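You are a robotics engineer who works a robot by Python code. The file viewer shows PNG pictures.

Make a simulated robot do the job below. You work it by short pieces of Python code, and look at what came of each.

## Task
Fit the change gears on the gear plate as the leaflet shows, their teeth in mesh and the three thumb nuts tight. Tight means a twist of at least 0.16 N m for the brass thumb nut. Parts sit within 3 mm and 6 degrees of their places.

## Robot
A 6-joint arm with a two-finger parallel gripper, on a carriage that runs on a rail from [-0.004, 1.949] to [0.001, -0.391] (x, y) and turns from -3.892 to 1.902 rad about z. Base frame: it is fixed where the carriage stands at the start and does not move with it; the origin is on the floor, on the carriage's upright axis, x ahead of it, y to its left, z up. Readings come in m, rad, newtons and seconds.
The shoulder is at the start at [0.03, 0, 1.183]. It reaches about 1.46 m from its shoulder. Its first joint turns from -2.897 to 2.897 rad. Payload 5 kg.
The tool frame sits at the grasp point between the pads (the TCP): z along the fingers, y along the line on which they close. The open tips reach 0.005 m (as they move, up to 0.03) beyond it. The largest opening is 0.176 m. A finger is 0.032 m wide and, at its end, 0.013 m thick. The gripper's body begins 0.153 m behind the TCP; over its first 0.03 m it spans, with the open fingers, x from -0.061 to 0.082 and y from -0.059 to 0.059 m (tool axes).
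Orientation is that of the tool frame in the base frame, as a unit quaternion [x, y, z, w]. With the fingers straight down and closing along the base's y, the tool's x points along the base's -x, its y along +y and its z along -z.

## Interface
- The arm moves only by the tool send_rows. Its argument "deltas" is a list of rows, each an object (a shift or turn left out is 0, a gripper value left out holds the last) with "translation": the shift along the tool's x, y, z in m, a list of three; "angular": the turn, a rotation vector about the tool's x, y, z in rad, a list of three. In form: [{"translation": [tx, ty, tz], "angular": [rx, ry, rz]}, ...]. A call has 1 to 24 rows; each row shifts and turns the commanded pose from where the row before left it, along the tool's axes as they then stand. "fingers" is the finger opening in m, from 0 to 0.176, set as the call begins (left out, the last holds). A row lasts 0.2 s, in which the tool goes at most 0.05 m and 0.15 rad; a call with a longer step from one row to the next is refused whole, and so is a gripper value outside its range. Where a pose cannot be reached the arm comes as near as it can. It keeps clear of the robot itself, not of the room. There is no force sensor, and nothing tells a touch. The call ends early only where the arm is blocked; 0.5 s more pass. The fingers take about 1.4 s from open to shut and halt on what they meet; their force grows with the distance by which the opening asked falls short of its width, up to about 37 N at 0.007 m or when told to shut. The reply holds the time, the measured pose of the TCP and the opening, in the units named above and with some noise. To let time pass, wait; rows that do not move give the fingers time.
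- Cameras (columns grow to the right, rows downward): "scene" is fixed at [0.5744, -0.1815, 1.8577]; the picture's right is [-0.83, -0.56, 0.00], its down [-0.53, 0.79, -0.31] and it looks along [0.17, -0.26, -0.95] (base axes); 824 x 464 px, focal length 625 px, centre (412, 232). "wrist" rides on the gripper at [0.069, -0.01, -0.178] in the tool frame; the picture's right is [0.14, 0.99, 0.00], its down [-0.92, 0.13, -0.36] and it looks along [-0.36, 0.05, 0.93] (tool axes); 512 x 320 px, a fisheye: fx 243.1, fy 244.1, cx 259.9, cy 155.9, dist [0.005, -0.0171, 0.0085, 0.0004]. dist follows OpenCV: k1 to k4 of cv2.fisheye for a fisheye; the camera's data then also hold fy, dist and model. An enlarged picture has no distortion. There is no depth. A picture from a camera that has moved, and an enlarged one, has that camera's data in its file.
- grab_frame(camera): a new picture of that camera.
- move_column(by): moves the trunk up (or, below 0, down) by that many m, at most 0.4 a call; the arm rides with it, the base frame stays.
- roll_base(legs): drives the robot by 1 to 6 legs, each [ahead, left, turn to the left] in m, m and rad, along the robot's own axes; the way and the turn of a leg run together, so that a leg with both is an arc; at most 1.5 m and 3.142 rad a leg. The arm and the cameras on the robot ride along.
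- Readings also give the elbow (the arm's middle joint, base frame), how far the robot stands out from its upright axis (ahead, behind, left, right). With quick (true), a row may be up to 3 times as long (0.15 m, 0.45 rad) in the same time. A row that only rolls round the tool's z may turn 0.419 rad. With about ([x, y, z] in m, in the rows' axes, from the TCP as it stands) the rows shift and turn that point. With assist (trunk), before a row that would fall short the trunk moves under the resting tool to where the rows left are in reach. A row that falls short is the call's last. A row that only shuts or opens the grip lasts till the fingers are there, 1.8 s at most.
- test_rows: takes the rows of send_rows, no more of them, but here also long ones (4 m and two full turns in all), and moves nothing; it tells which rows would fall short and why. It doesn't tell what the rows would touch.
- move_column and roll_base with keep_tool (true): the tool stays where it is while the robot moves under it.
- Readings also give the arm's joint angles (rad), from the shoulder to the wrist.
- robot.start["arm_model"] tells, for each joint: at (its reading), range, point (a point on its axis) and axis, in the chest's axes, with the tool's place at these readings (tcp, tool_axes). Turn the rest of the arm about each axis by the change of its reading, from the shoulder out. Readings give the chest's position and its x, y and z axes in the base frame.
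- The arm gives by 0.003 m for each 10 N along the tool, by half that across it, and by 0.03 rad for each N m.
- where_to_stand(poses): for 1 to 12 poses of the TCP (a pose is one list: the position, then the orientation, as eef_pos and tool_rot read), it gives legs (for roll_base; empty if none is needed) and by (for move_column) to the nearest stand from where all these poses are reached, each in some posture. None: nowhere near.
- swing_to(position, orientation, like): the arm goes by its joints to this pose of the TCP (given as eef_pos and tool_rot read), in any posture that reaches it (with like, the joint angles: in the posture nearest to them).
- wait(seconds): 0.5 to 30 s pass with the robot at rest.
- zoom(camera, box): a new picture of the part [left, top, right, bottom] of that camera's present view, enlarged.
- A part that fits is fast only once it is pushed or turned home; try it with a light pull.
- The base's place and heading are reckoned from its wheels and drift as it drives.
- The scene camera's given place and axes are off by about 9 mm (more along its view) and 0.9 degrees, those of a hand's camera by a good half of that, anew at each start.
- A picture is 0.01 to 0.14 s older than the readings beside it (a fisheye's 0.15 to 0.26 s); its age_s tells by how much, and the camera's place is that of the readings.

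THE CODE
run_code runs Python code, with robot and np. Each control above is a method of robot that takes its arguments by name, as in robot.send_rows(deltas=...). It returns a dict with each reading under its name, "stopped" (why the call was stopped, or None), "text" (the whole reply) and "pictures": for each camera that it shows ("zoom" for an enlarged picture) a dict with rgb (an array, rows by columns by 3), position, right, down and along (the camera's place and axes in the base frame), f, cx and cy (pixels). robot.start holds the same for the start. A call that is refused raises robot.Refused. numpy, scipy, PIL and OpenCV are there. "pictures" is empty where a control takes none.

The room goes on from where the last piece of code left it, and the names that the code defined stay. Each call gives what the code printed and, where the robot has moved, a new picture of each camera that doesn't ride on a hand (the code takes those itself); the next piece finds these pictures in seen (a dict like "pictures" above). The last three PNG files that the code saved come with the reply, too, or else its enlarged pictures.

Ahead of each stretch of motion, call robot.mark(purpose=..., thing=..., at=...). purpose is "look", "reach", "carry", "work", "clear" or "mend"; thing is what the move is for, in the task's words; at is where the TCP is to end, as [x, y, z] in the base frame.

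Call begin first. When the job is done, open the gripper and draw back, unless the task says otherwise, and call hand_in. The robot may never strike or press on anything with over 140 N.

Request:
begin()

```text
The code runs in /workdir/runs/start0.
time: 0.0
eef_pos: [0.6161, -0.6198, 1.1444]
tool_rot: [0.0, 1.0, 0.0, 0.0]
width: 0.1757
joint angles: [0.813, 0.641, 0.0, 1.463, 0.0, 1.038, -0.813]
elbow: [0.3195, -0.3091, 1.6799]
trunk travel left (down, up): [-0.15, 0.2]
robot x, y, heading: [-0.0028, 0.0021, -0.004]
stands out: [0.684, 0.247, 2.179, 0.739]
chest position: [0.0005, 0.0001, 1.1821]
chest axes: [[1.0, 0.0, 0.0], [0.0, 1.0, 0.0], [0.0, 0.0, 1.0]]
at 0 s; pictures: scene
```

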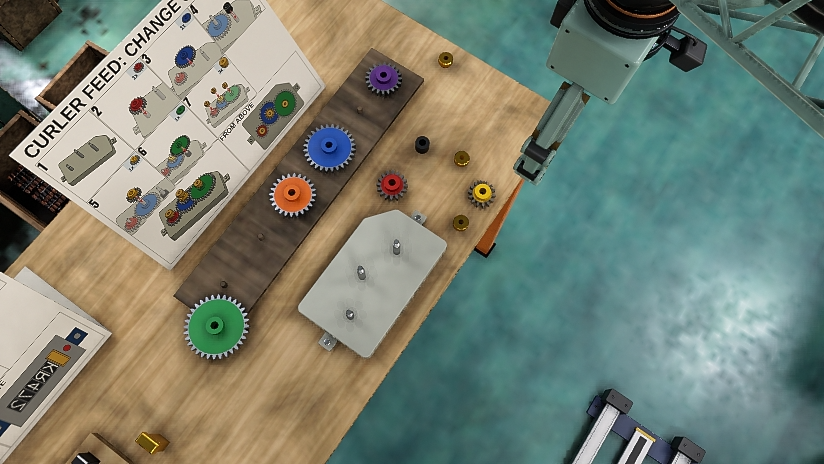

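```python
from PIL import Image
import json
print(robot.start.keys())
print(robot.start['arm_model'])
for k,v in robot.start['pictures'].items():
    print(k,{a:b for a,b in v.items() if a!='rgb'})
r=robot.zoom(camera='scene',box=[0,0,340,280])
print(r['text'])
z=r['pictures']['zoom']; print(z['rgb'].shape,{a:b for a,b in z.items() if a!='rgb'})
Image.fromarray(z['rgb']).save('leaf.png')
r=robot.zoom(camera='scene',box=[280,120,520,370])
Image.fromarray(r['pictures']['zoom']['rgb']).save('plate.png')
r=robot.grab_frame(camera='wrist')
Image.fromarray(r['pictures']['wrist']['rgb']).save('wrist.png')
print({a:b for a,b in r['pictures']['wrist'].items() if a!='rgb'})
```

```text
dict_keys(['stopped', 'text', 'time', 'eef_pos', 'tool_rot', 'width', 'joint angles', 'elbow', 'trunk travel left (down, up)', 'robot x, y, heading', 'stands out', 'chest position', 'chest axes', 'pictures', 'arm_model'])
{'at': [0.81367, 0.63984, 0.0, 1.46328, 0.0, 1.03847, -0.81367], 'range': [[-2.86234, 2.86234], [-1.46608, 2.05949], [0.0, 0.0], [0.03491, 2.56563], [-2.86234, 2.86234], [-2.00713, 2.00713], [-3.00197, 3.00197]], 'point': [[0.03, 0.0, -0.178], [0.03, 0.0, 0.0], [0.1099, -0.0846, 0.1563], [0.3212, -0.3082, 0.4943], [0.4259, -0.419, 0.4566], [0.6152, -0.6194, 0.2943], [0.6152, -0.6194, 0.2243]], 'axis': [[0.0, 0.0, -1.0], [0.7269, 0.6868, 0.0], [0.0, 0.0, 0.0], [0.7269, 0.6868, 0.0], [0.5918, -0.6263, -0.5075], [0.7269, 0.6868, 0.0], [0.0, 0.0, -1.0]], 'slides': [False, False, False, False, False, False, False], 'tcp': [0.6152, -0.6194, -0.0387], 'tool_axes': [[-1.0, 0.0, 0.0], [0.0, 1.0, 0.0], [0.0, 0.0, -1.0]]}
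scene {'position': array([ 0.5744, -0.1815,  1.8577]), 'right': array([-0.8283, -0.5602,  0.    ]), 'down': array([-0.5328,  0.7877, -0.3093]), 'along': array([ 0.1733, -0.2562, -0.9509]), 'f': 625.2, 'cx': 412.0, 'cy': 232.0, 'age_s': 0.033}
wrist {'position': array([ 0.5451, -0.6277,  1.3231]), 'right': array([-1.391e-01,  9.903e-01, -5.000e-04]), 'down': array([0.9229, 0.1298, 0.3626]), 'along': array([ 0.3592,  0.0499, -0.9319]), 'f': 243.1, 'cx': 259.9, 'cy': 155.9, 'fy': 244.1, 'dist': array([ 0.005 , -0.0171,  0.0085,  0.0004]), 'model': 'fisheye', 'age_s': 0.228}
1.66 times; it has an f, cx and cy of its own
(464, 824, 3) {'position': array([ 0.5744, -0.1815,  1.8577]), 'right': array([-0.8283, -0.5602,  0.    ]), 'down': array([-0.5328,  0.7877, -0.3093]), 'along': array([ 0.1733, -0.2562, -0.9509]), 'f': 1036.1, 'cx': 682.7, 'cy': 384.5, 'age_s': 0.033}
{'position': array([ 0.5451, -0.6277,  1.3231]), 'right': array([-1.391e-01,  9.903e-01, -5.000e-04]), 'down': array([0.9229, 0.1298, 0.3626]), 'along': array([ 0.3592,  0.0499, -0.9319]), 'f': 243.1, 'cx': 259.9, 'cy': 155.9, 'fy': 244.1, 'dist': array([ 0.005 , -0.0171,  0.0085,  0.0004]), 'model': 'fisheye', 'age_s': 0.228}
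at 0 s; pictures: leaf.png, plate.png, wrist.png
```

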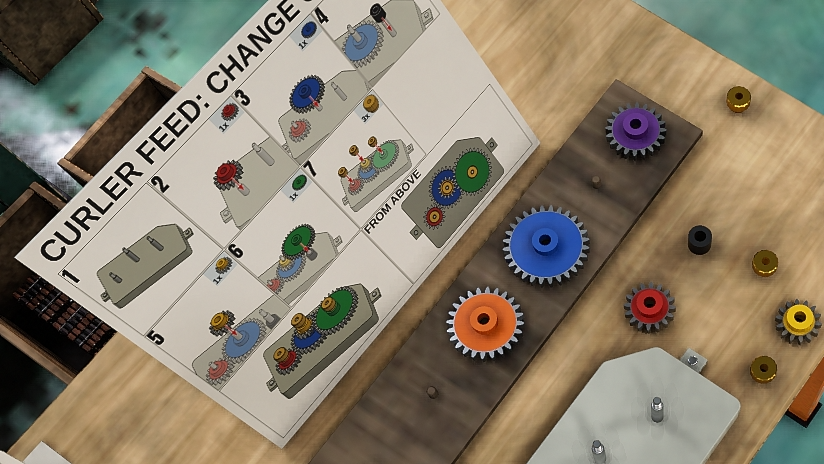

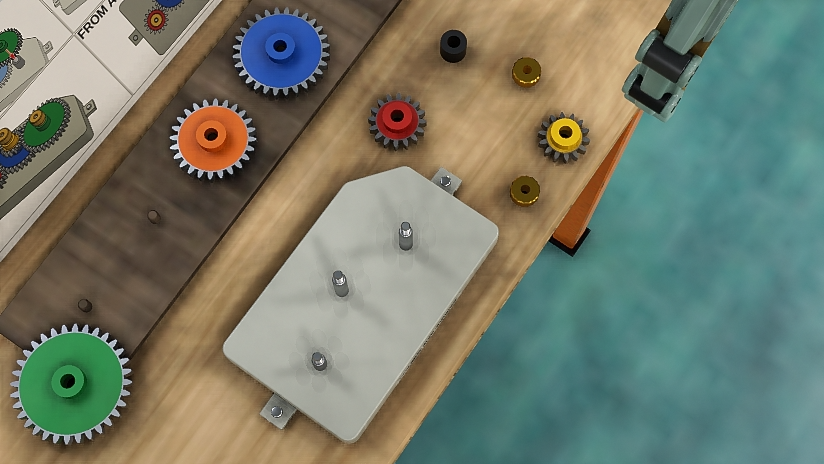

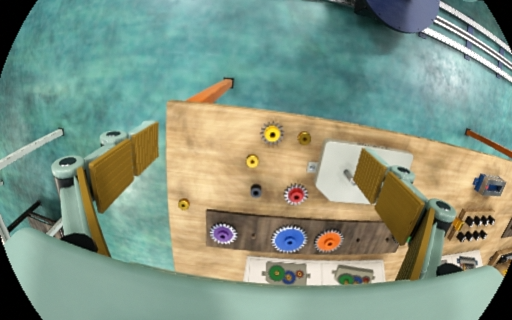

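```python
import cv2
def zoom(box,name=None,cam='scene',rot=None):
    r=robot.zoom(camera=cam,box=list(box))
    z=r['pictures']['zoom']
    if name:
        im=Image.fromarray(z['rgb'])
        if rot is not None: im=im.rotate(rot,resample=Image.BICUBIC,expand=True)
        im.save(name)
    return z
a=zoom([40,100,180,210],'a.png',rot=-45)
a=zoom([120,30,260,130],'b.png',rot=-45)
a=zoom([170,0,300,90],'c.png',rot=-45)
```

```text
at 0 s; pictures: a.png, b.png, c.png
```

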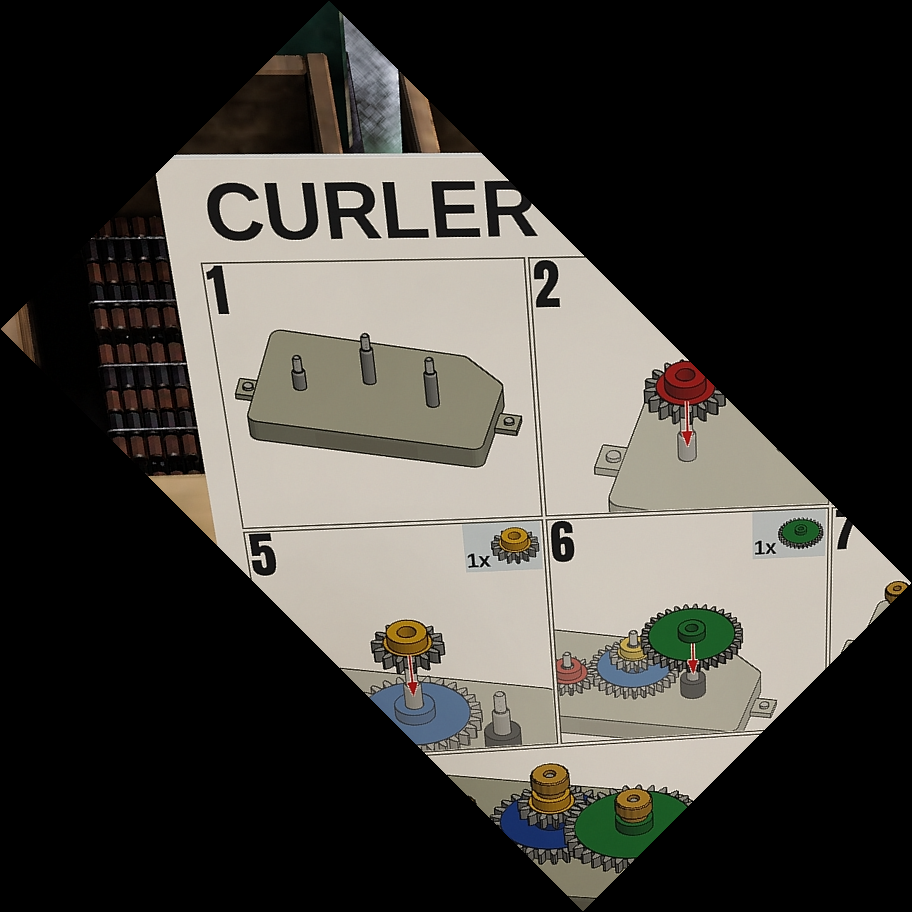

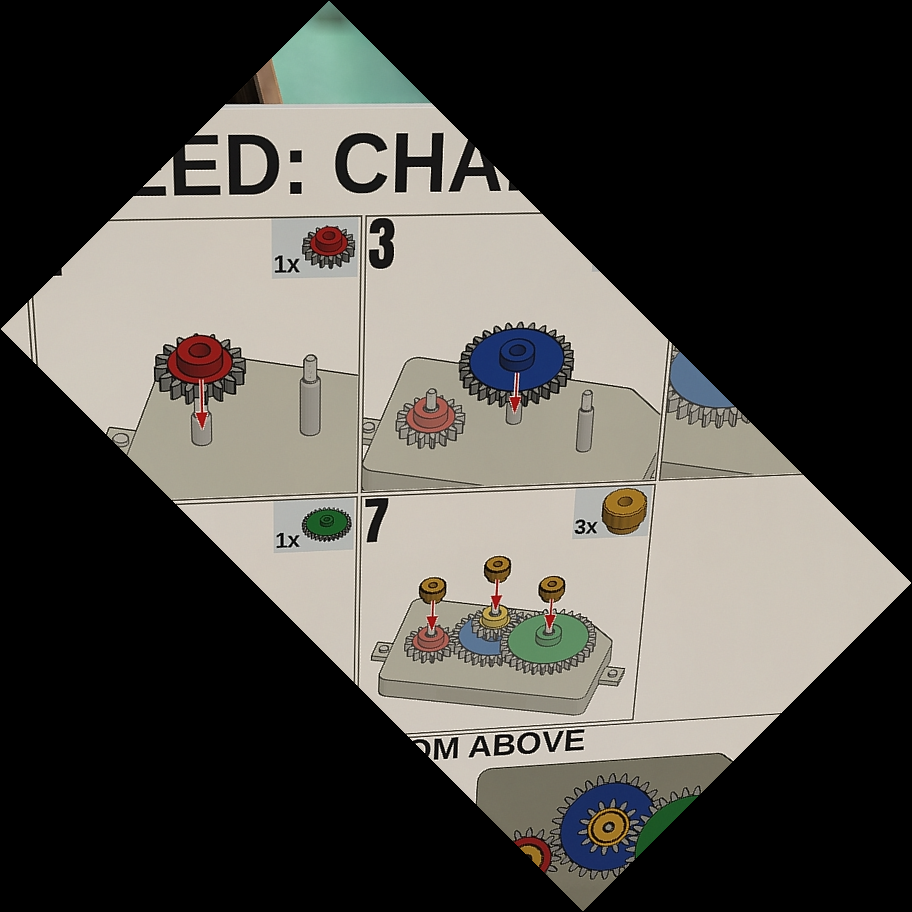

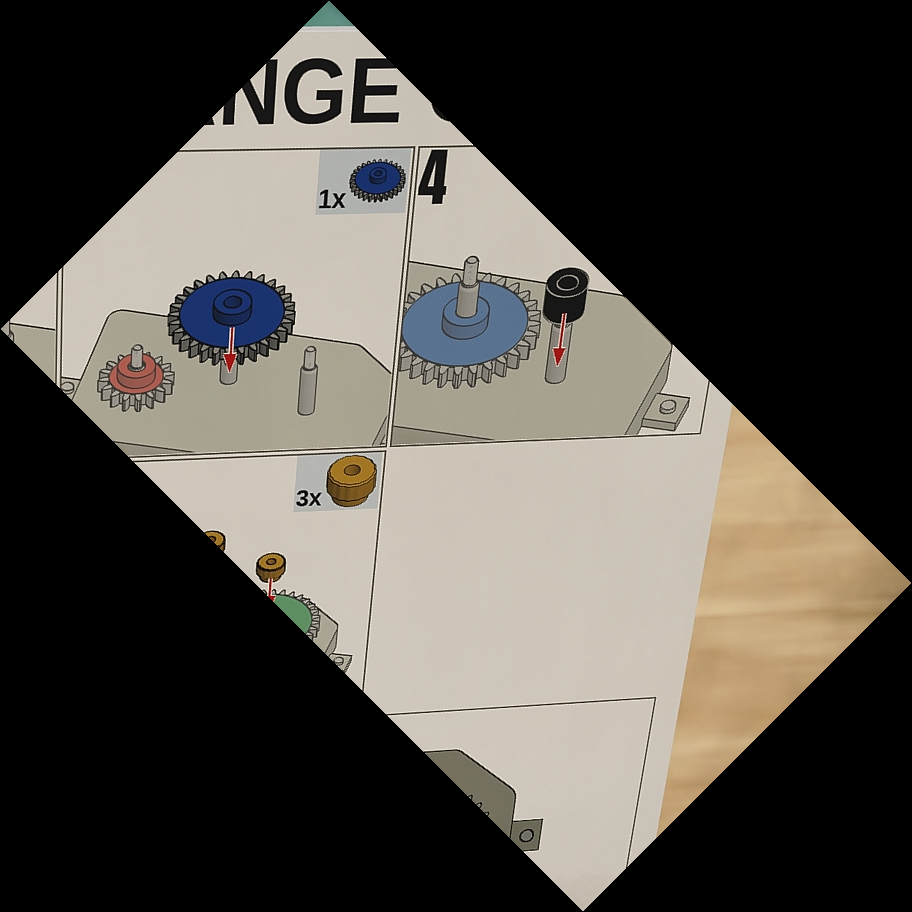

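```python
a=zoom([105,150,245,250],'a.png',rot=-45)
a=zoom([140,100,280,190],'b.png',rot=-45)
a=zoom([190,55,325,160],'c.png',rot=-45)
```

```text
at 0 s; pictures: a.png, b.png, c.png
```

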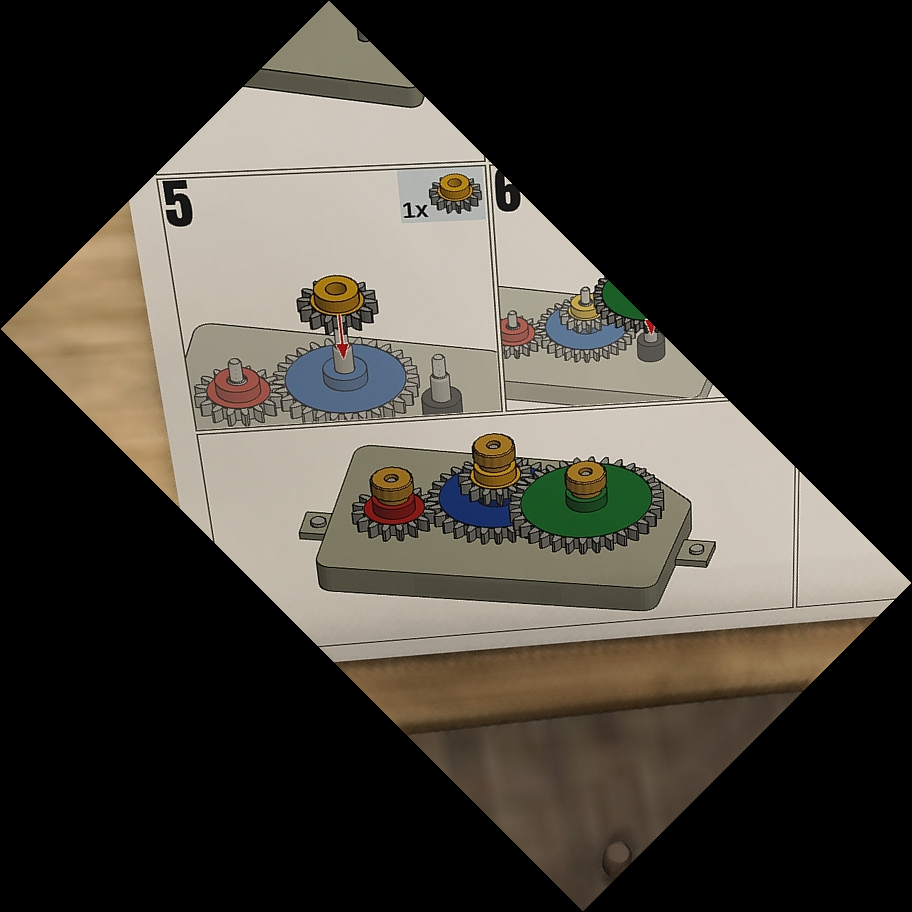

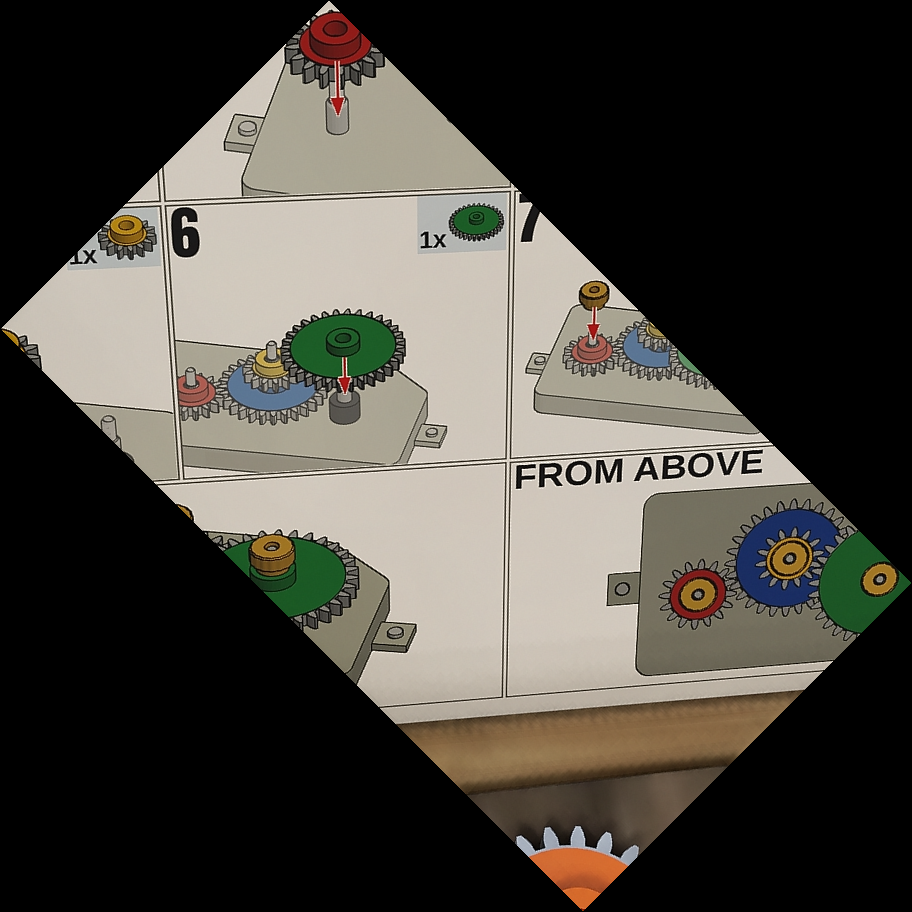

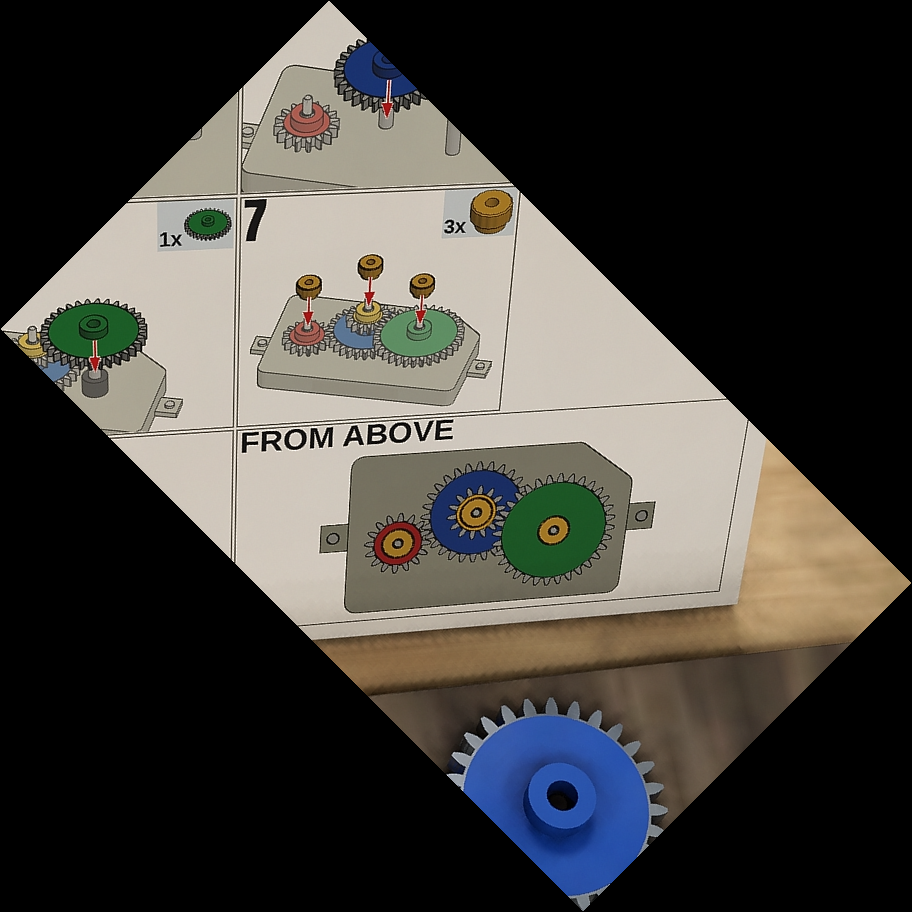

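```python
Z={}
Z['small']=zoom([370,130,510,240],'a.png')
Z['studs']=zoom([310,235,447,325],'b.png')
Z['blue']=zoom([260,120,397,225],'c.png')
for k,z in Z.items(): print(k,z['f'],z['cx'],z['cy'])
```

```text
small 2637.4 293.9 430.3
studs 3223.5 584.7 -15.5
blue 2763.0 781.0 494.9
at 0 s; pictures: a.png, b.png, c.png
```

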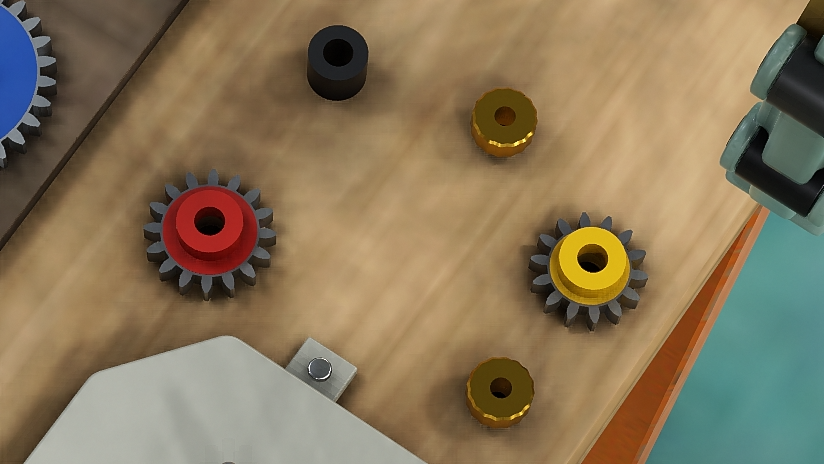

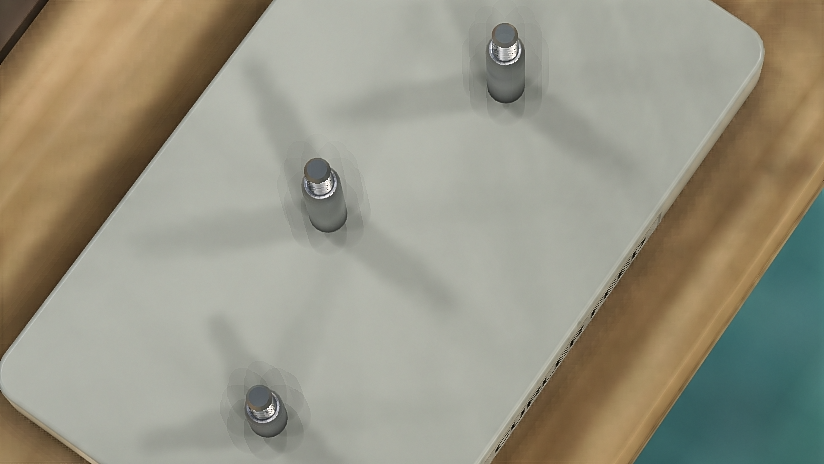

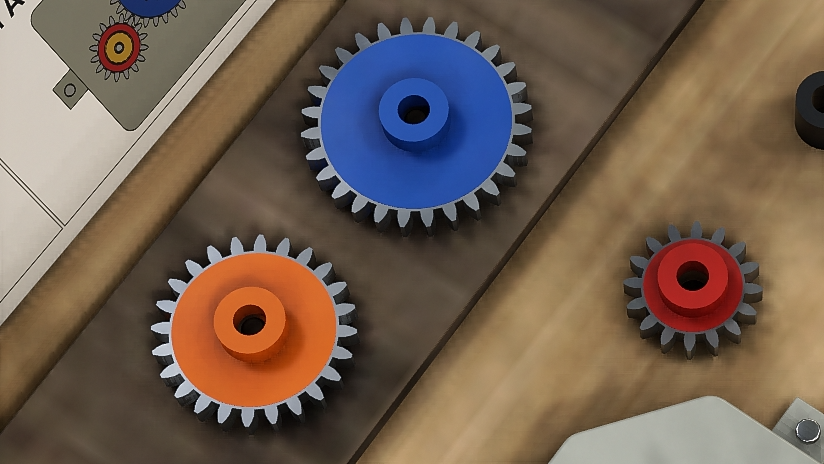

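```python
Z['green']=zoom([160,275,297,365],'a.png')
Z['nut3']=zoom([350,35,487,112],'b.png')
Z['w0']=zoom([160,100,400,270],'c.png',cam='wrist')
for k,z in Z.items(): print(k,z['f'],z['cx'],z['cy'])
print({a:b for a,b in Z['w0'].items() if a!='rgb'})
```

```text
small 2637.4 293.9 430.3
studs 3223.5 584.7 -15.5
blue 2763.0 781.0 494.9
green 3223.5 1358.0 -221.7
nut3 3760.6 372.9 1185.3
w0 431.4 204.2 187.9
{'position': array([ 0.5451, -0.6277,  1.3231]), 'right': array([-1.391e-01,  9.903e-01, -5.000e-04]), 'down': array([0.9229, 0.1298, 0.3626]), 'along': array([ 0.3592,  0.0499, -0.9319]), 'f': 431.4, 'cx': 204.2, 'cy': 187.9, 'age_s': 0.228}
at 0 s; pictures: a.png, b.png, c.png
```

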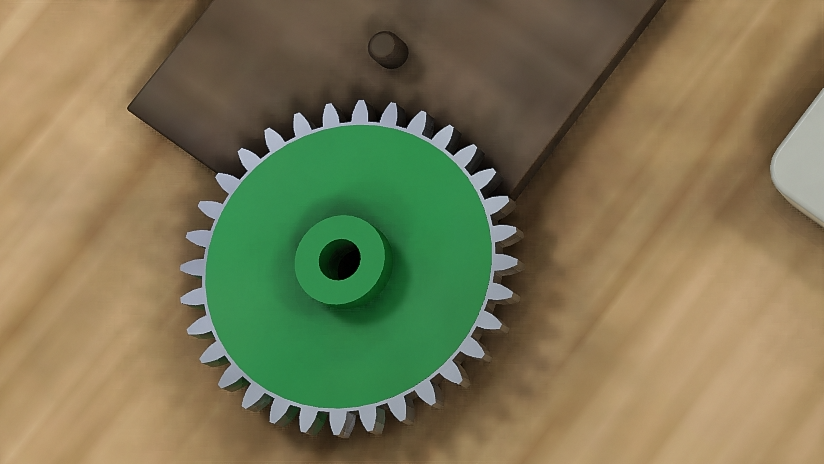

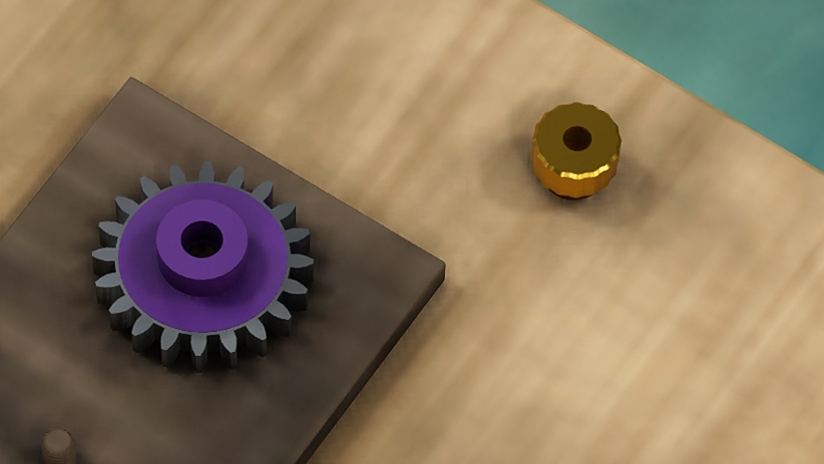

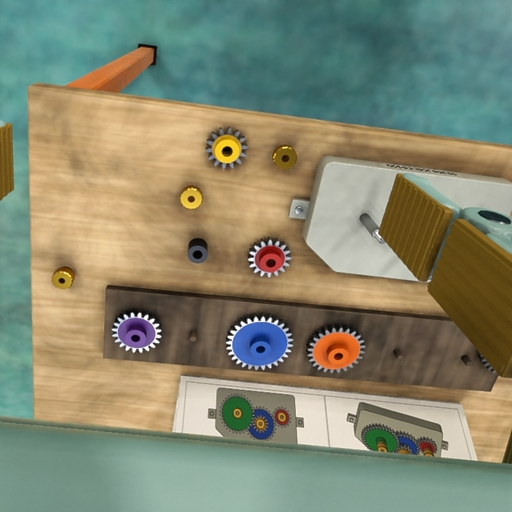

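```python
from scipy.spatial.transform import Rotation as Rot
np.set_printoptions(precision=4,suppress=True,linewidth=150)
def ray(c,u,v):
    if c.get('model')=='fisheye':
        K=np.array([[c['f'],0,c['cx']],[0,c['fy'],c['cy']],[0,0,1]])
        x,y=cv2.fisheye.undistortPoints(np.array([[[u,v]]],float),K,np.array(c['dist'],float))[0,0]
    else:
        x,y=(u-c['cx'])/c['f'],(v-c['cy'])/c['f']
    d=x*c['right']+y*c['down']+c['along']
    return np.array(c['position']),d/np.linalg.norm(d)
def tri(rays):
    A=np.zeros((3,3));b=np.zeros(3)
    for o,d in rays:
        M=np.eye(3)-np.outer(d,d);A+=M;b+=M@o
    p=np.linalg.solve(A,b)
    return p,[np.linalg.norm(np.cross(p-o,d)) for o,d in rays]
def onz(c,u,v,z):
    o,d=ray(c,u,v);return o+d*(z-o[2])/d[2]
obs={'red':(('small',209.5,221),(270.5,262.5)),'yellow':(('small',592,258),(227,151)),'spacer':(('small',338,52),(198,254)),
'nutA':(('small',505,116),(191.5,199)),'nutB':(('small',500.5,387),(285,158)),'nutC':(('nut3',577,138),(62,279)),
'blue':(('blue',413.5,109.5),(261,348)),'orange':(('blue',249.5,319.5),(338.5,355.5)),'purple':(('nut3',202,239),(134,334)),'bolt':(('small',319.5,369),(299,210))}
for k,((n,u,v),(a,b)) in obs.items():
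    print(k,*tri([ray(Z[n],u,v),ray(Z['w0'],a,b)]))
Image.fromarray(Z['w0']['rgb']).resize((1280,1280),Image.BICUBIC).save('a.png')
```

```text
red [ 0.8313 -0.5064  0.8404] [np.float64(0.009737719448130377), np.float64(0.009737719448130282)]
yellow [ 0.6913 -0.5843  0.8384] [np.float64(0.008903979063936682), np.float64(0.008903979063936718)]
spacer [ 0.8319 -0.6012  0.8385] [np.float64(0.008856154961985573), np.float64(0.008856154961985628)]
nutA [ 0.7577 -0.6184  0.8356] [np.float64(0.008197532658110889), np.float64(0.008197532658110854)]
nutB [ 0.691  -0.5153  0.8392] [np.float64(0.009835603536645763), np.float64(0.00983560353664574)]
nutC [ 0.8996 -0.778   0.8266] [np.float64(0.006908034990450041), np.float64(0.006908034990449689)]
blue [ 0.9612 -0.4971  0.8516] [np.float64(0.01096800297507421), np.float64(0.010968002975074316)]
orange [ 0.9584 -0.3886  0.8539] [np.float64(0.011839554621378616), np.float64(0.011839554621378572)]
purple [ 0.9702 -0.6741  0.8385] [np.float64(0.009031634744402349), np.float64(0.009031634744402252)]
bolt [ 0.7583 -0.4822  0.8298] [np.float64(0.010063959997214498), np.float64(0.010063959997214461)]
at 0 s; pictures: a.png
```

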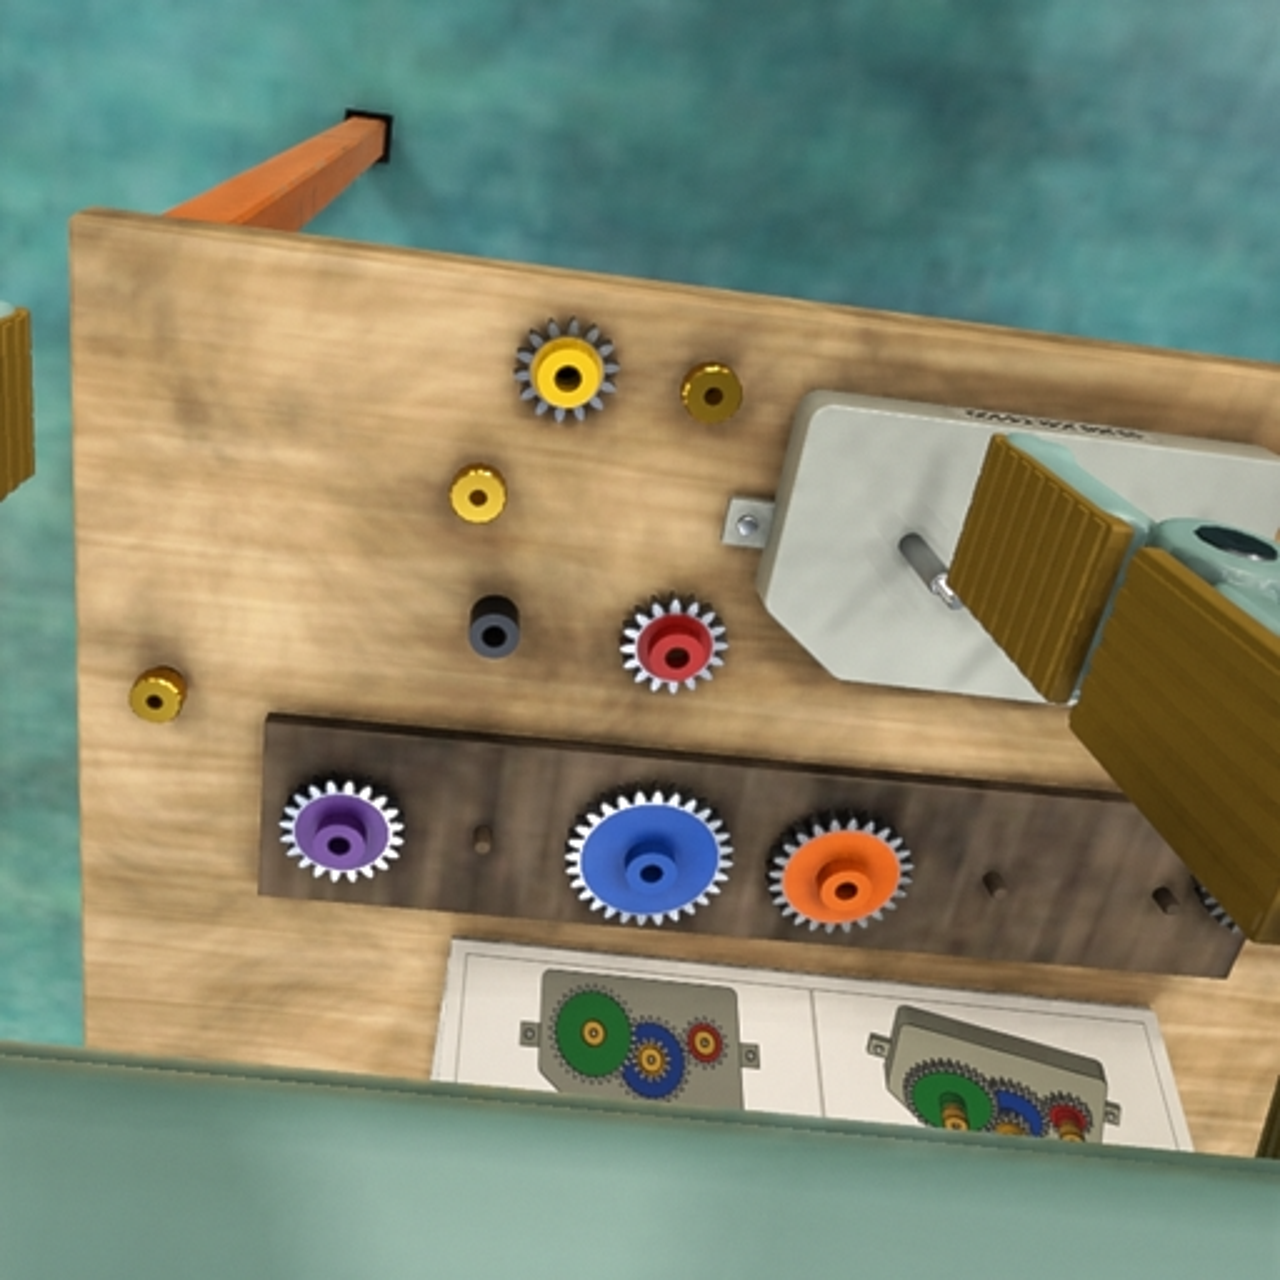

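```python
Z['fl']=zoom([60,110,170,220],'a.png',cam='wrist')
Z['fr']=zoom([340,135,450,245],'b.png',cam='wrist')
Z['gs']=zoom([490,60,640,200],'c.png')
for k in ['fl','fr']: print({a:b for a,b in Z[k].items() if a!='rgb'},Z[k]['rgb'].shape)
R=[]
for i in range(12):
    r=robot.grab_frame(camera='wrist')
    R.append(r)
print(R[0].keys()); print(R[0]['text'])
for r in R: print(r['pictures']['wrist']['position'],r['pictures']['wrist']['along'])
```

```text
{'position': array([ 0.5451, -0.6277,  1.3231]), 'right': array([-0.1391,  0.9903, -0.0005]), 'down': array([0.9229, 0.1298, 0.3626]), 'along': array([ 0.3592,  0.0499, -0.9319]), 'f': 701.2, 'cx': 783.6, 'cy': 218.8, 'age_s': 0.228} (512, 512, 3)
{'position': array([ 0.5451, -0.6277,  1.3231]), 'right': array([-0.1391,  0.9903, -0.0005]), 'down': array([0.9229, 0.1298, 0.3626]), 'along': array([ 0.3592,  0.0499, -0.9319]), 'f': 711.1, 'cx': -243.8, 'cy': 118.4, 'age_s': 0.228} (512, 512, 3)
dict_keys(['stopped', 'text', 'taken', 'pictures'])
taken
[ 0.5451 -0.6277  1.3231] [ 0.3592  0.0499 -0.9319]
[ 0.5451 -0.6277  1.3231] [ 0.3592  0.0499 -0.9319]
[ 0.5451 -0.6277  1.3231] [ 0.3592  0.0499 -0.9319]
[ 0.5451 -0.6277  1.3231] [ 0.3592  0.0499 -0.9319]
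[ 0.5451 -0.6277  1.3231] [ 0.3592  0.0499 -0.9319]
[ 0.5451 -0.6277  1.3231] [ 0.3592  0.0499 -0.9319]
[ 0.5451 -0.6277  1.3231] [ 0.3592  0.0499 -0.9319]
[ 0.5451 -0.6277  1.3231] [ 0.3592  0.0499 -0.9319]
[ 0.5451 -0.6277  1.3231] [ 0.3592  0.0499 -0.9319]
[ 0.5451 -0.6277  1.3231] [ 0.3592  0.0499 -0.9319]
[ 0.5451 -0.6277  1.3231] [ 0.3592  0.0499 -0.9319]
[ 0.5451 -0.6277  1.3231] [ 0.3592  0.0499 -0.9319]
at 0 s; pictures: a.png, b.png, c.png
```

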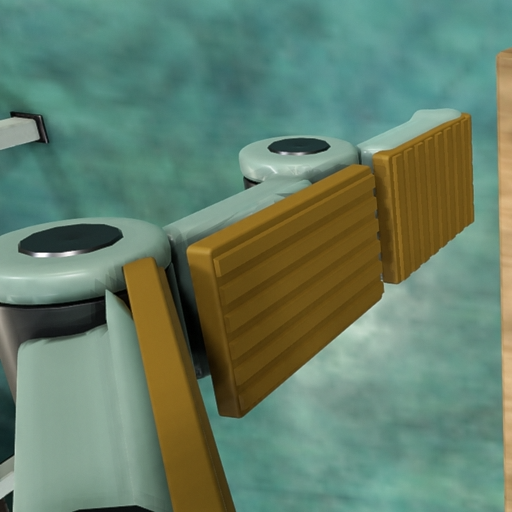

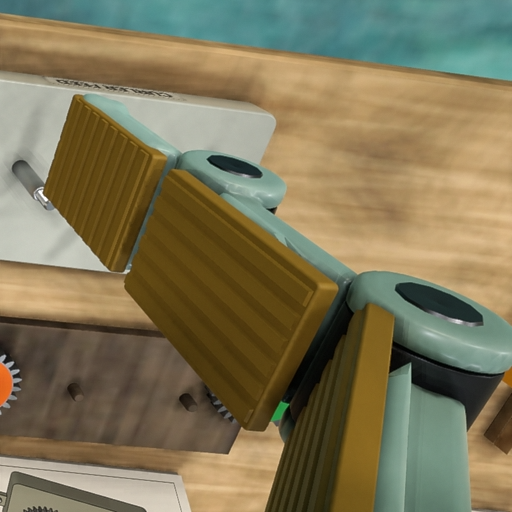

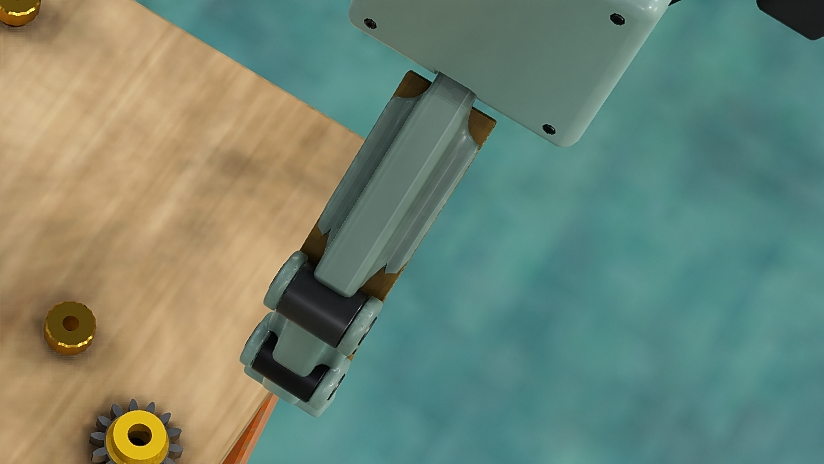

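```python
print(robot.start['text']); print(robot.start['eef_pos'],robot.start['tool_rot'])
c=Z['fl']
Rt=Rot.from_quat(robot.start['tool_rot']).as_matrix(); pt=np.array(robot.start['eef_pos'])
def toolray(c,u,v,pt=pt,Rt=Rt):
    o,d=ray(c,u,v); return Rt.T@(o-pt),Rt.T@d
for n,y,pts in [('fl',-0.0879,[(471,115),(475,222),(391,155),(397,284),(373,168),(383,293),(213,250),(240,418)]),('fr',0.0879,[(74,96),(43,190),(156,158),(112,271),(175,169),(125,285),(322,283),(247,431)])]:
    for u,v in pts:
        o,d=toolray(Z[n],u,v); print(n,u,v,o+d*(y-o[1])/d[1])
Z['fl2']=zoom([120,112,170,182],'a.png',cam='wrist')
Z['fr2']=zoom([345,140,400,210],'b.png',cam='wrist')
for k in ['fl2','fr2']: print({a:b for a,b in Z[k].items() if a!='rgb'},Z[k]['rgb'].shape)
```

```text
time: 0.0
eef_pos: [0.6161, -0.6198, 1.1444]
tool_rot: [0.0, 1.0, 0.0, 0.0]
width: 0.1757
joint angles: [0.813, 0.641, 0.0, 1.463, 0.0, 1.038, -0.813]
elbow: [0.3195, -0.3091, 1.6799]
trunk travel left (down, up): [-0.15, 0.2]
robot x, y, heading: [-0.0028, 0.0021, -0.004]
stands out: [0.684, 0.247, 2.179, 0.739]
chest position: [0.0005, 0.0001, 1.1821]
chest axes: [[1.0, 0.0, 0.0], [0.0, 1.0, 0.0], [0.0, 0.0, 1.0]]
[0.6161, -0.6198, 1.1444] [0.0, 1.0, 0.0, 0.0]
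fl 471 115 [ 0.0156 -0.0879  0.0132]
fl 475 222 [-0.0172 -0.0879  0.0144]
fl 391 155 [ 0.0163 -0.0879 -0.0293]
fl 397 284 [-0.0152 -0.0879 -0.0303]
fl 373 168 [ 0.0156 -0.0879 -0.0366]
fl 383 293 [-0.0144 -0.0879 -0.0364]
fl 213 250 [ 0.0162 -0.0879 -0.0811]
fl 240 418 [-0.0147 -0.0879 -0.0814]
fr 74 96 [0.0184 0.0879 0.0064]
fr 43 190 [-0.0111  0.0879  0.0069]
fr 156 158 [ 0.0191  0.0879 -0.0364]
fr 112 271 [-0.0105  0.0879 -0.0359]
fr 175 169 [ 0.0199  0.0879 -0.0435]
fr 125 285 [-0.0102  0.0879 -0.042 ]
fr 322 283 [ 0.02    0.0879 -0.0851]
fr 247 431 [-0.0101  0.0879 -0.085 ]
{'position': array([ 0.5451, -0.6277,  1.3231]), 'right': array([-0.1391,  0.9903, -0.0005]), 'down': array([0.9229, 0.1298, 0.3626]), 'along': array([ 0.3592,  0.0499, -0.9319]), 'f': 1568.1, 'cx': 1075.1, 'cy': 321.8, 'age_s': 0.228} (512, 512, 3)
{'position': array([ 0.5451, -0.6277,  1.3231]), 'right': array([-0.1391,  0.9903, -0.0005]), 'down': array([0.9229, 0.1298, 0.3626]), 'along': array([ 0.3592,  0.0499, -0.9319]), 'f': 1560.4, 'cx': -546.5, 'cy': 114.4, 'age_s': 0.228} (512, 512, 3)
at 0 s; pictures: a.png, b.png
```

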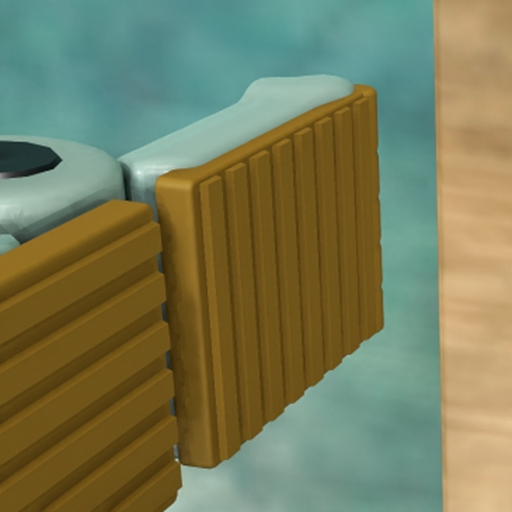

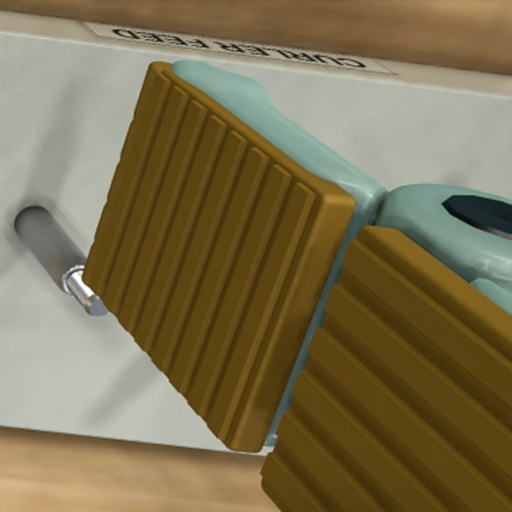

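```python
R0=Rot.from_quat([0,1,0,0])
def Ryaw(a): return Rot.from_euler('z',a)*R0
class S: pass
S.p=np.array([0.6157,-0.6193,1.1436]); S.R=R0; S.log=[]; S.last=robot.start
def prof(n):
    t=np.arange(1,n+1)/n
    return t*t*(3-2*t) if n>2 else t
def mkrows(poses,p=None,R=None):
    p=S.p if p is None else p; R=S.R if R is None else R
    rows=[]
    for q,Q in poses:
        rows.append({'translation':[float(x) for x in R.inv().apply(q-p)],'angular':[float(x) for x in (R.inv()*Q).as_rotvec()]})
        p,R=q,Q
    return rows
def send(poses,fingers=None,verbose=True):
    rows=mkrows(poses)
    kw={} if fingers is None else {'fingers':float(fingers)}
    r=robot.send_rows(deltas=rows,**kw)
    S.p,S.R=np.array(poses[-1][0]),poses[-1][1]
    S.last=r; S.log.append((S.p.copy(),S.R,r))
    if verbose or r['stopped']:
        e=np.array(r['eef_pos'])-S.p; er=(Rot.from_quat(r['tool_rot'])*S.R.inv()).as_rotvec()
        print('t',r['time'],'cmd',S.p,'err mm',np.round(e*1e3,1),'rot',er,'w',r['width'],'stopped',r['stopped'])
    return r
def line(q,Q=None,step=0.035,astep=0.11,n=None,p=None,R=None):
    p=S.p if p is None else p; R=S.R if R is None else R
    Q=R if Q is None else Q; q=np.array(q,float)
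    rv=(R.inv()*Q).as_rotvec()
    if n is None: n=int(max(1,np.ceil(1.5*np.linalg.norm(q-p)/step),np.ceil(1.5*np.linalg.norm(rv)/astep)))
    return [(p+(q-p)*s,R*Rot.from_rotvec(rv*s)) for s in prof(n)]
W0=R[0]['pictures']['wrist']
tgt=[0.825,-0.508,0.985]
print(robot.test_rows(deltas=mkrows(line(tgt,step=0.045)))['text'])
robot.mark(purpose='reach',thing='red gear',at=[0.825,-0.508,0.86])
r=send(line(tgt,step=0.045),fingers=0.05)
print(r['text']); print(r['pictures'].keys())
W1=robot.grab_frame(camera='wrist')['pictures']['wrist']
print({a:b for a,b in W1.items() if a!='rgb'})
Image.fromarray(W1['rgb']).resize((1024,640),Image.BICUBIC).save('a.png')
```

```text
every row is in reach
t 2.5 cmd [ 0.825 -0.508  0.985] err mm [ 0.1 -0.1  0.3] rot [ 0.     0.002 -0.002] w 0.0497 stopped None
time: 2.5
eef_pos: [0.8251, -0.5081, 0.9853]
tool_rot: [0.001, 1.0, 0.0, -0.001]
width: 0.0497
joint angles: [0.569, 0.894, 0.0, 1.297, 0.0, 0.953, -0.567]
elbow: [0.4821, -0.2885, 1.5546]
joints allow a turn about the tool's z of: [3.491, -2.443]
trunk travel left (down, up): [-0.15, 0.2]
robot x, y, heading: [-0.0028, 0.0021, -0.004]
stands out: [0.895, 0.247, 2.18, 0.621]
chest position: [0.0004, 0.0001, 1.1821]
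chest axes: [[1.0, 0.0, 0.0001], [0.0, 1.0, 0.0], [-0.0001, 0.0, 1.0]]
dict_keys([])
{'position': array([ 0.7544, -0.5164,  1.1646]), 'right': array([-0.1363,  0.9906,  0.0001]), 'down': array([0.9229, 0.127 , 0.3634]), 'along': array([ 0.36  ,  0.0496, -0.9316]), 'f': 243.1, 'cx': 259.9, 'cy': 155.9, 'fy': 244.1, 'dist': array([ 0.005 , -0.0171,  0.0085,  0.0004]), 'model': 'fisheye', 'age_s': 0.229}
at 2 s; pictures: scene, a.png
```

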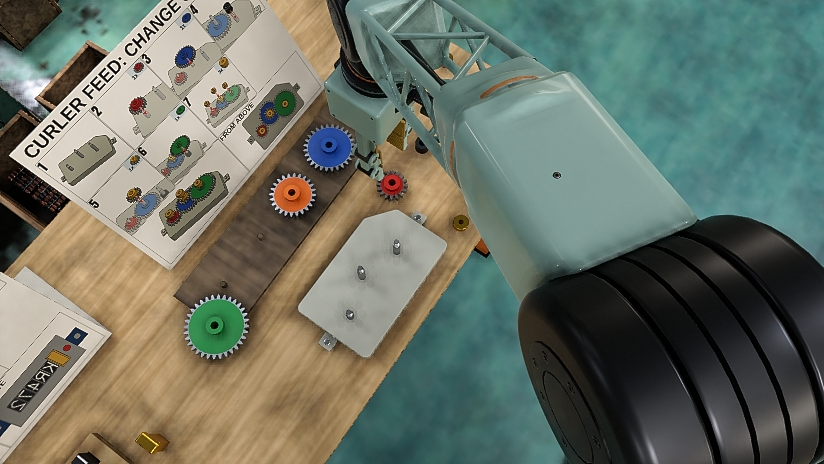

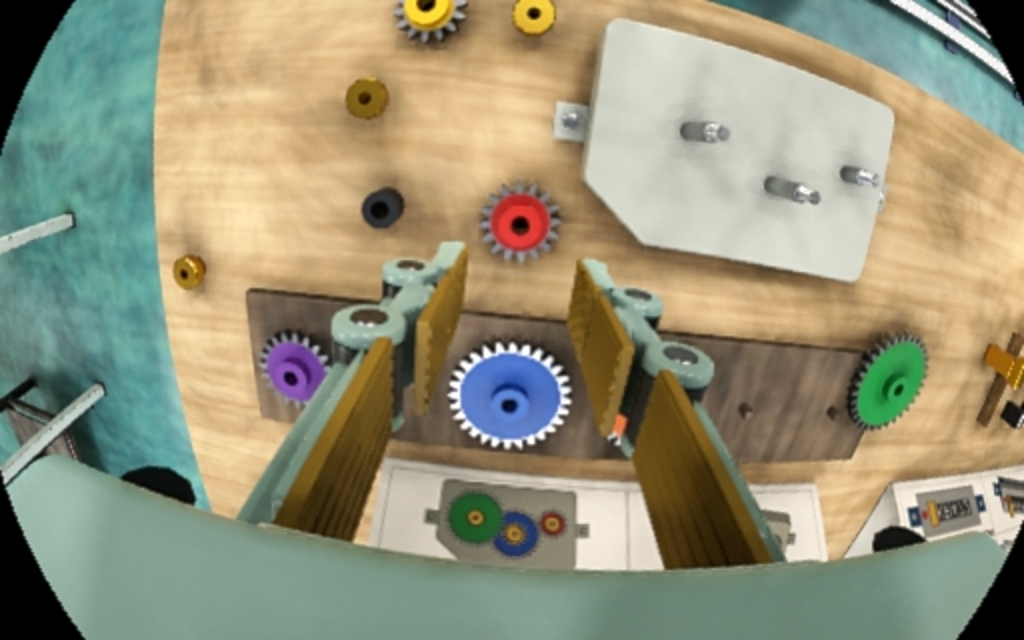

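```python
def proj(c,P):
    P=np.atleast_2d(P)-c['position']
    x,y,z=P@c['right'],P@c['down'],P@c['along']
    if c.get('model')=='fisheye':
        rr=np.hypot(x,y); th=np.arctan2(rr,z); k=c['dist']
        td=th*(1+k[0]*th**2+k[1]*th**4+k[2]*th**6+k[3]*th**8)
        return np.stack([c['cx']+c['f']*td*x/rr,c['cy']+c['fy']*td*y/rr],1)
    return np.stack([c['cx']+c['f']*x/z,c['cy']+c['f']*y/z],1)
def wz(u,v,h=25):
    return zoom([max(0,u-h),max(0,v-h),min(512,u+h),min(320,v+h)],cam='wrist')
def sheet(ims,name,cols=3,labels=None):
    ims=[i['rgb'] if isinstance(i,dict) else i for i in ims]
    h=max(i.shape[0] for i in ims);w=max(i.shape[1] for i in ims)
    rows=(len(ims)+cols-1)//cols
    out=np.zeros((rows*h,cols*w,3),np.uint8)
    for k,i in enumerate(ims):
        i=i.copy()
        if labels: cv2.putText(i,str(labels[k]),(5,20),cv2.FONT_HERSHEY_SIMPLEX,0.6,(255,0,255),2)
        out[(k//cols)*h:(k//cols)*h+i.shape[0],(k%cols)*w:(k%cols)*w+i.shape[1]]=i
    Image.fromarray(out).save(name)
V1={}
for k,(u,v,h) in {'red':(260,112,26),'s3':(353,66,22),'s2':(396,95,22),'s1':(430,88,22),'spacer':(191,104,22),'nutA':(183,49,22),'nutB':(267,22,22),'yellow':(214,24,24),'blue':(255,198,36),'nutC':(94,136,22),'bolt':(286,60,22),'green':(444,191,32),'purple':(146,186,24),'fl':(225,148,30),'fr':(297,156,30)}.items():
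    V1[k]=wz(u,v,h); print(k,V1[k]['f'],V1[k]['cx'],V1[k]['cy'],V1[k]['along'])
ks=list(V1)
sheet([V1[k] for k in ks[:6]],'a.png',labels=ks[:6]);sheet([V1[k] for k in ks[6:12]],'b.png',labels=ks[6:12]);sheet([V1[k] for k in ks[12:]],'c.png',labels=ks[12:])
```

```text
red 1910.0 254.8 608.1 [ 0.36    0.0496 -0.9316]
s3 1910.0 -571.1 1051.5 [ 0.36    0.0496 -0.9316]
s2 1775.1 -908.1 780.7 [ 0.36    0.0496 -0.9316]
s1 1366.2 -967.0 749.9 [ 0.36    0.0496 -0.9316]
spacer 1910.0 830.3 687.9 [ 0.36    0.0496 -0.9316]
nutA 1910.0 943.4 1203.5 [ 0.36    0.0496 -0.9316]
nutB 1910.0 190.3 1440.1 [ 0.36    0.0496 -0.9316]
yellow 1736.4 640.3 1335.7 [ 0.36    0.0496 -0.9316]
blue 1655.1 291.3 -41.9 [ 0.36    0.0496 -0.9316]
nutC 1607.7 1592.7 423.9 [ 0.36    0.0496 -0.9316]
bolt 1910.0 31.6 1061.7 [ 0.36    0.0496 -0.9316]
green 904.4 -653.7 68.9 [ 0.36    0.0496 -0.9316]
purple 1910.0 1246.5 -11.4 [ 0.36    0.0496 -0.9316]
fl 1910.0 538.4 320.3 [ 0.36    0.0496 -0.9316]
fr 1910.0 -43.7 255.3 [ 0.36    0.0496 -0.9316]
at 2 s; pictures: a.png, b.png, c.png
```

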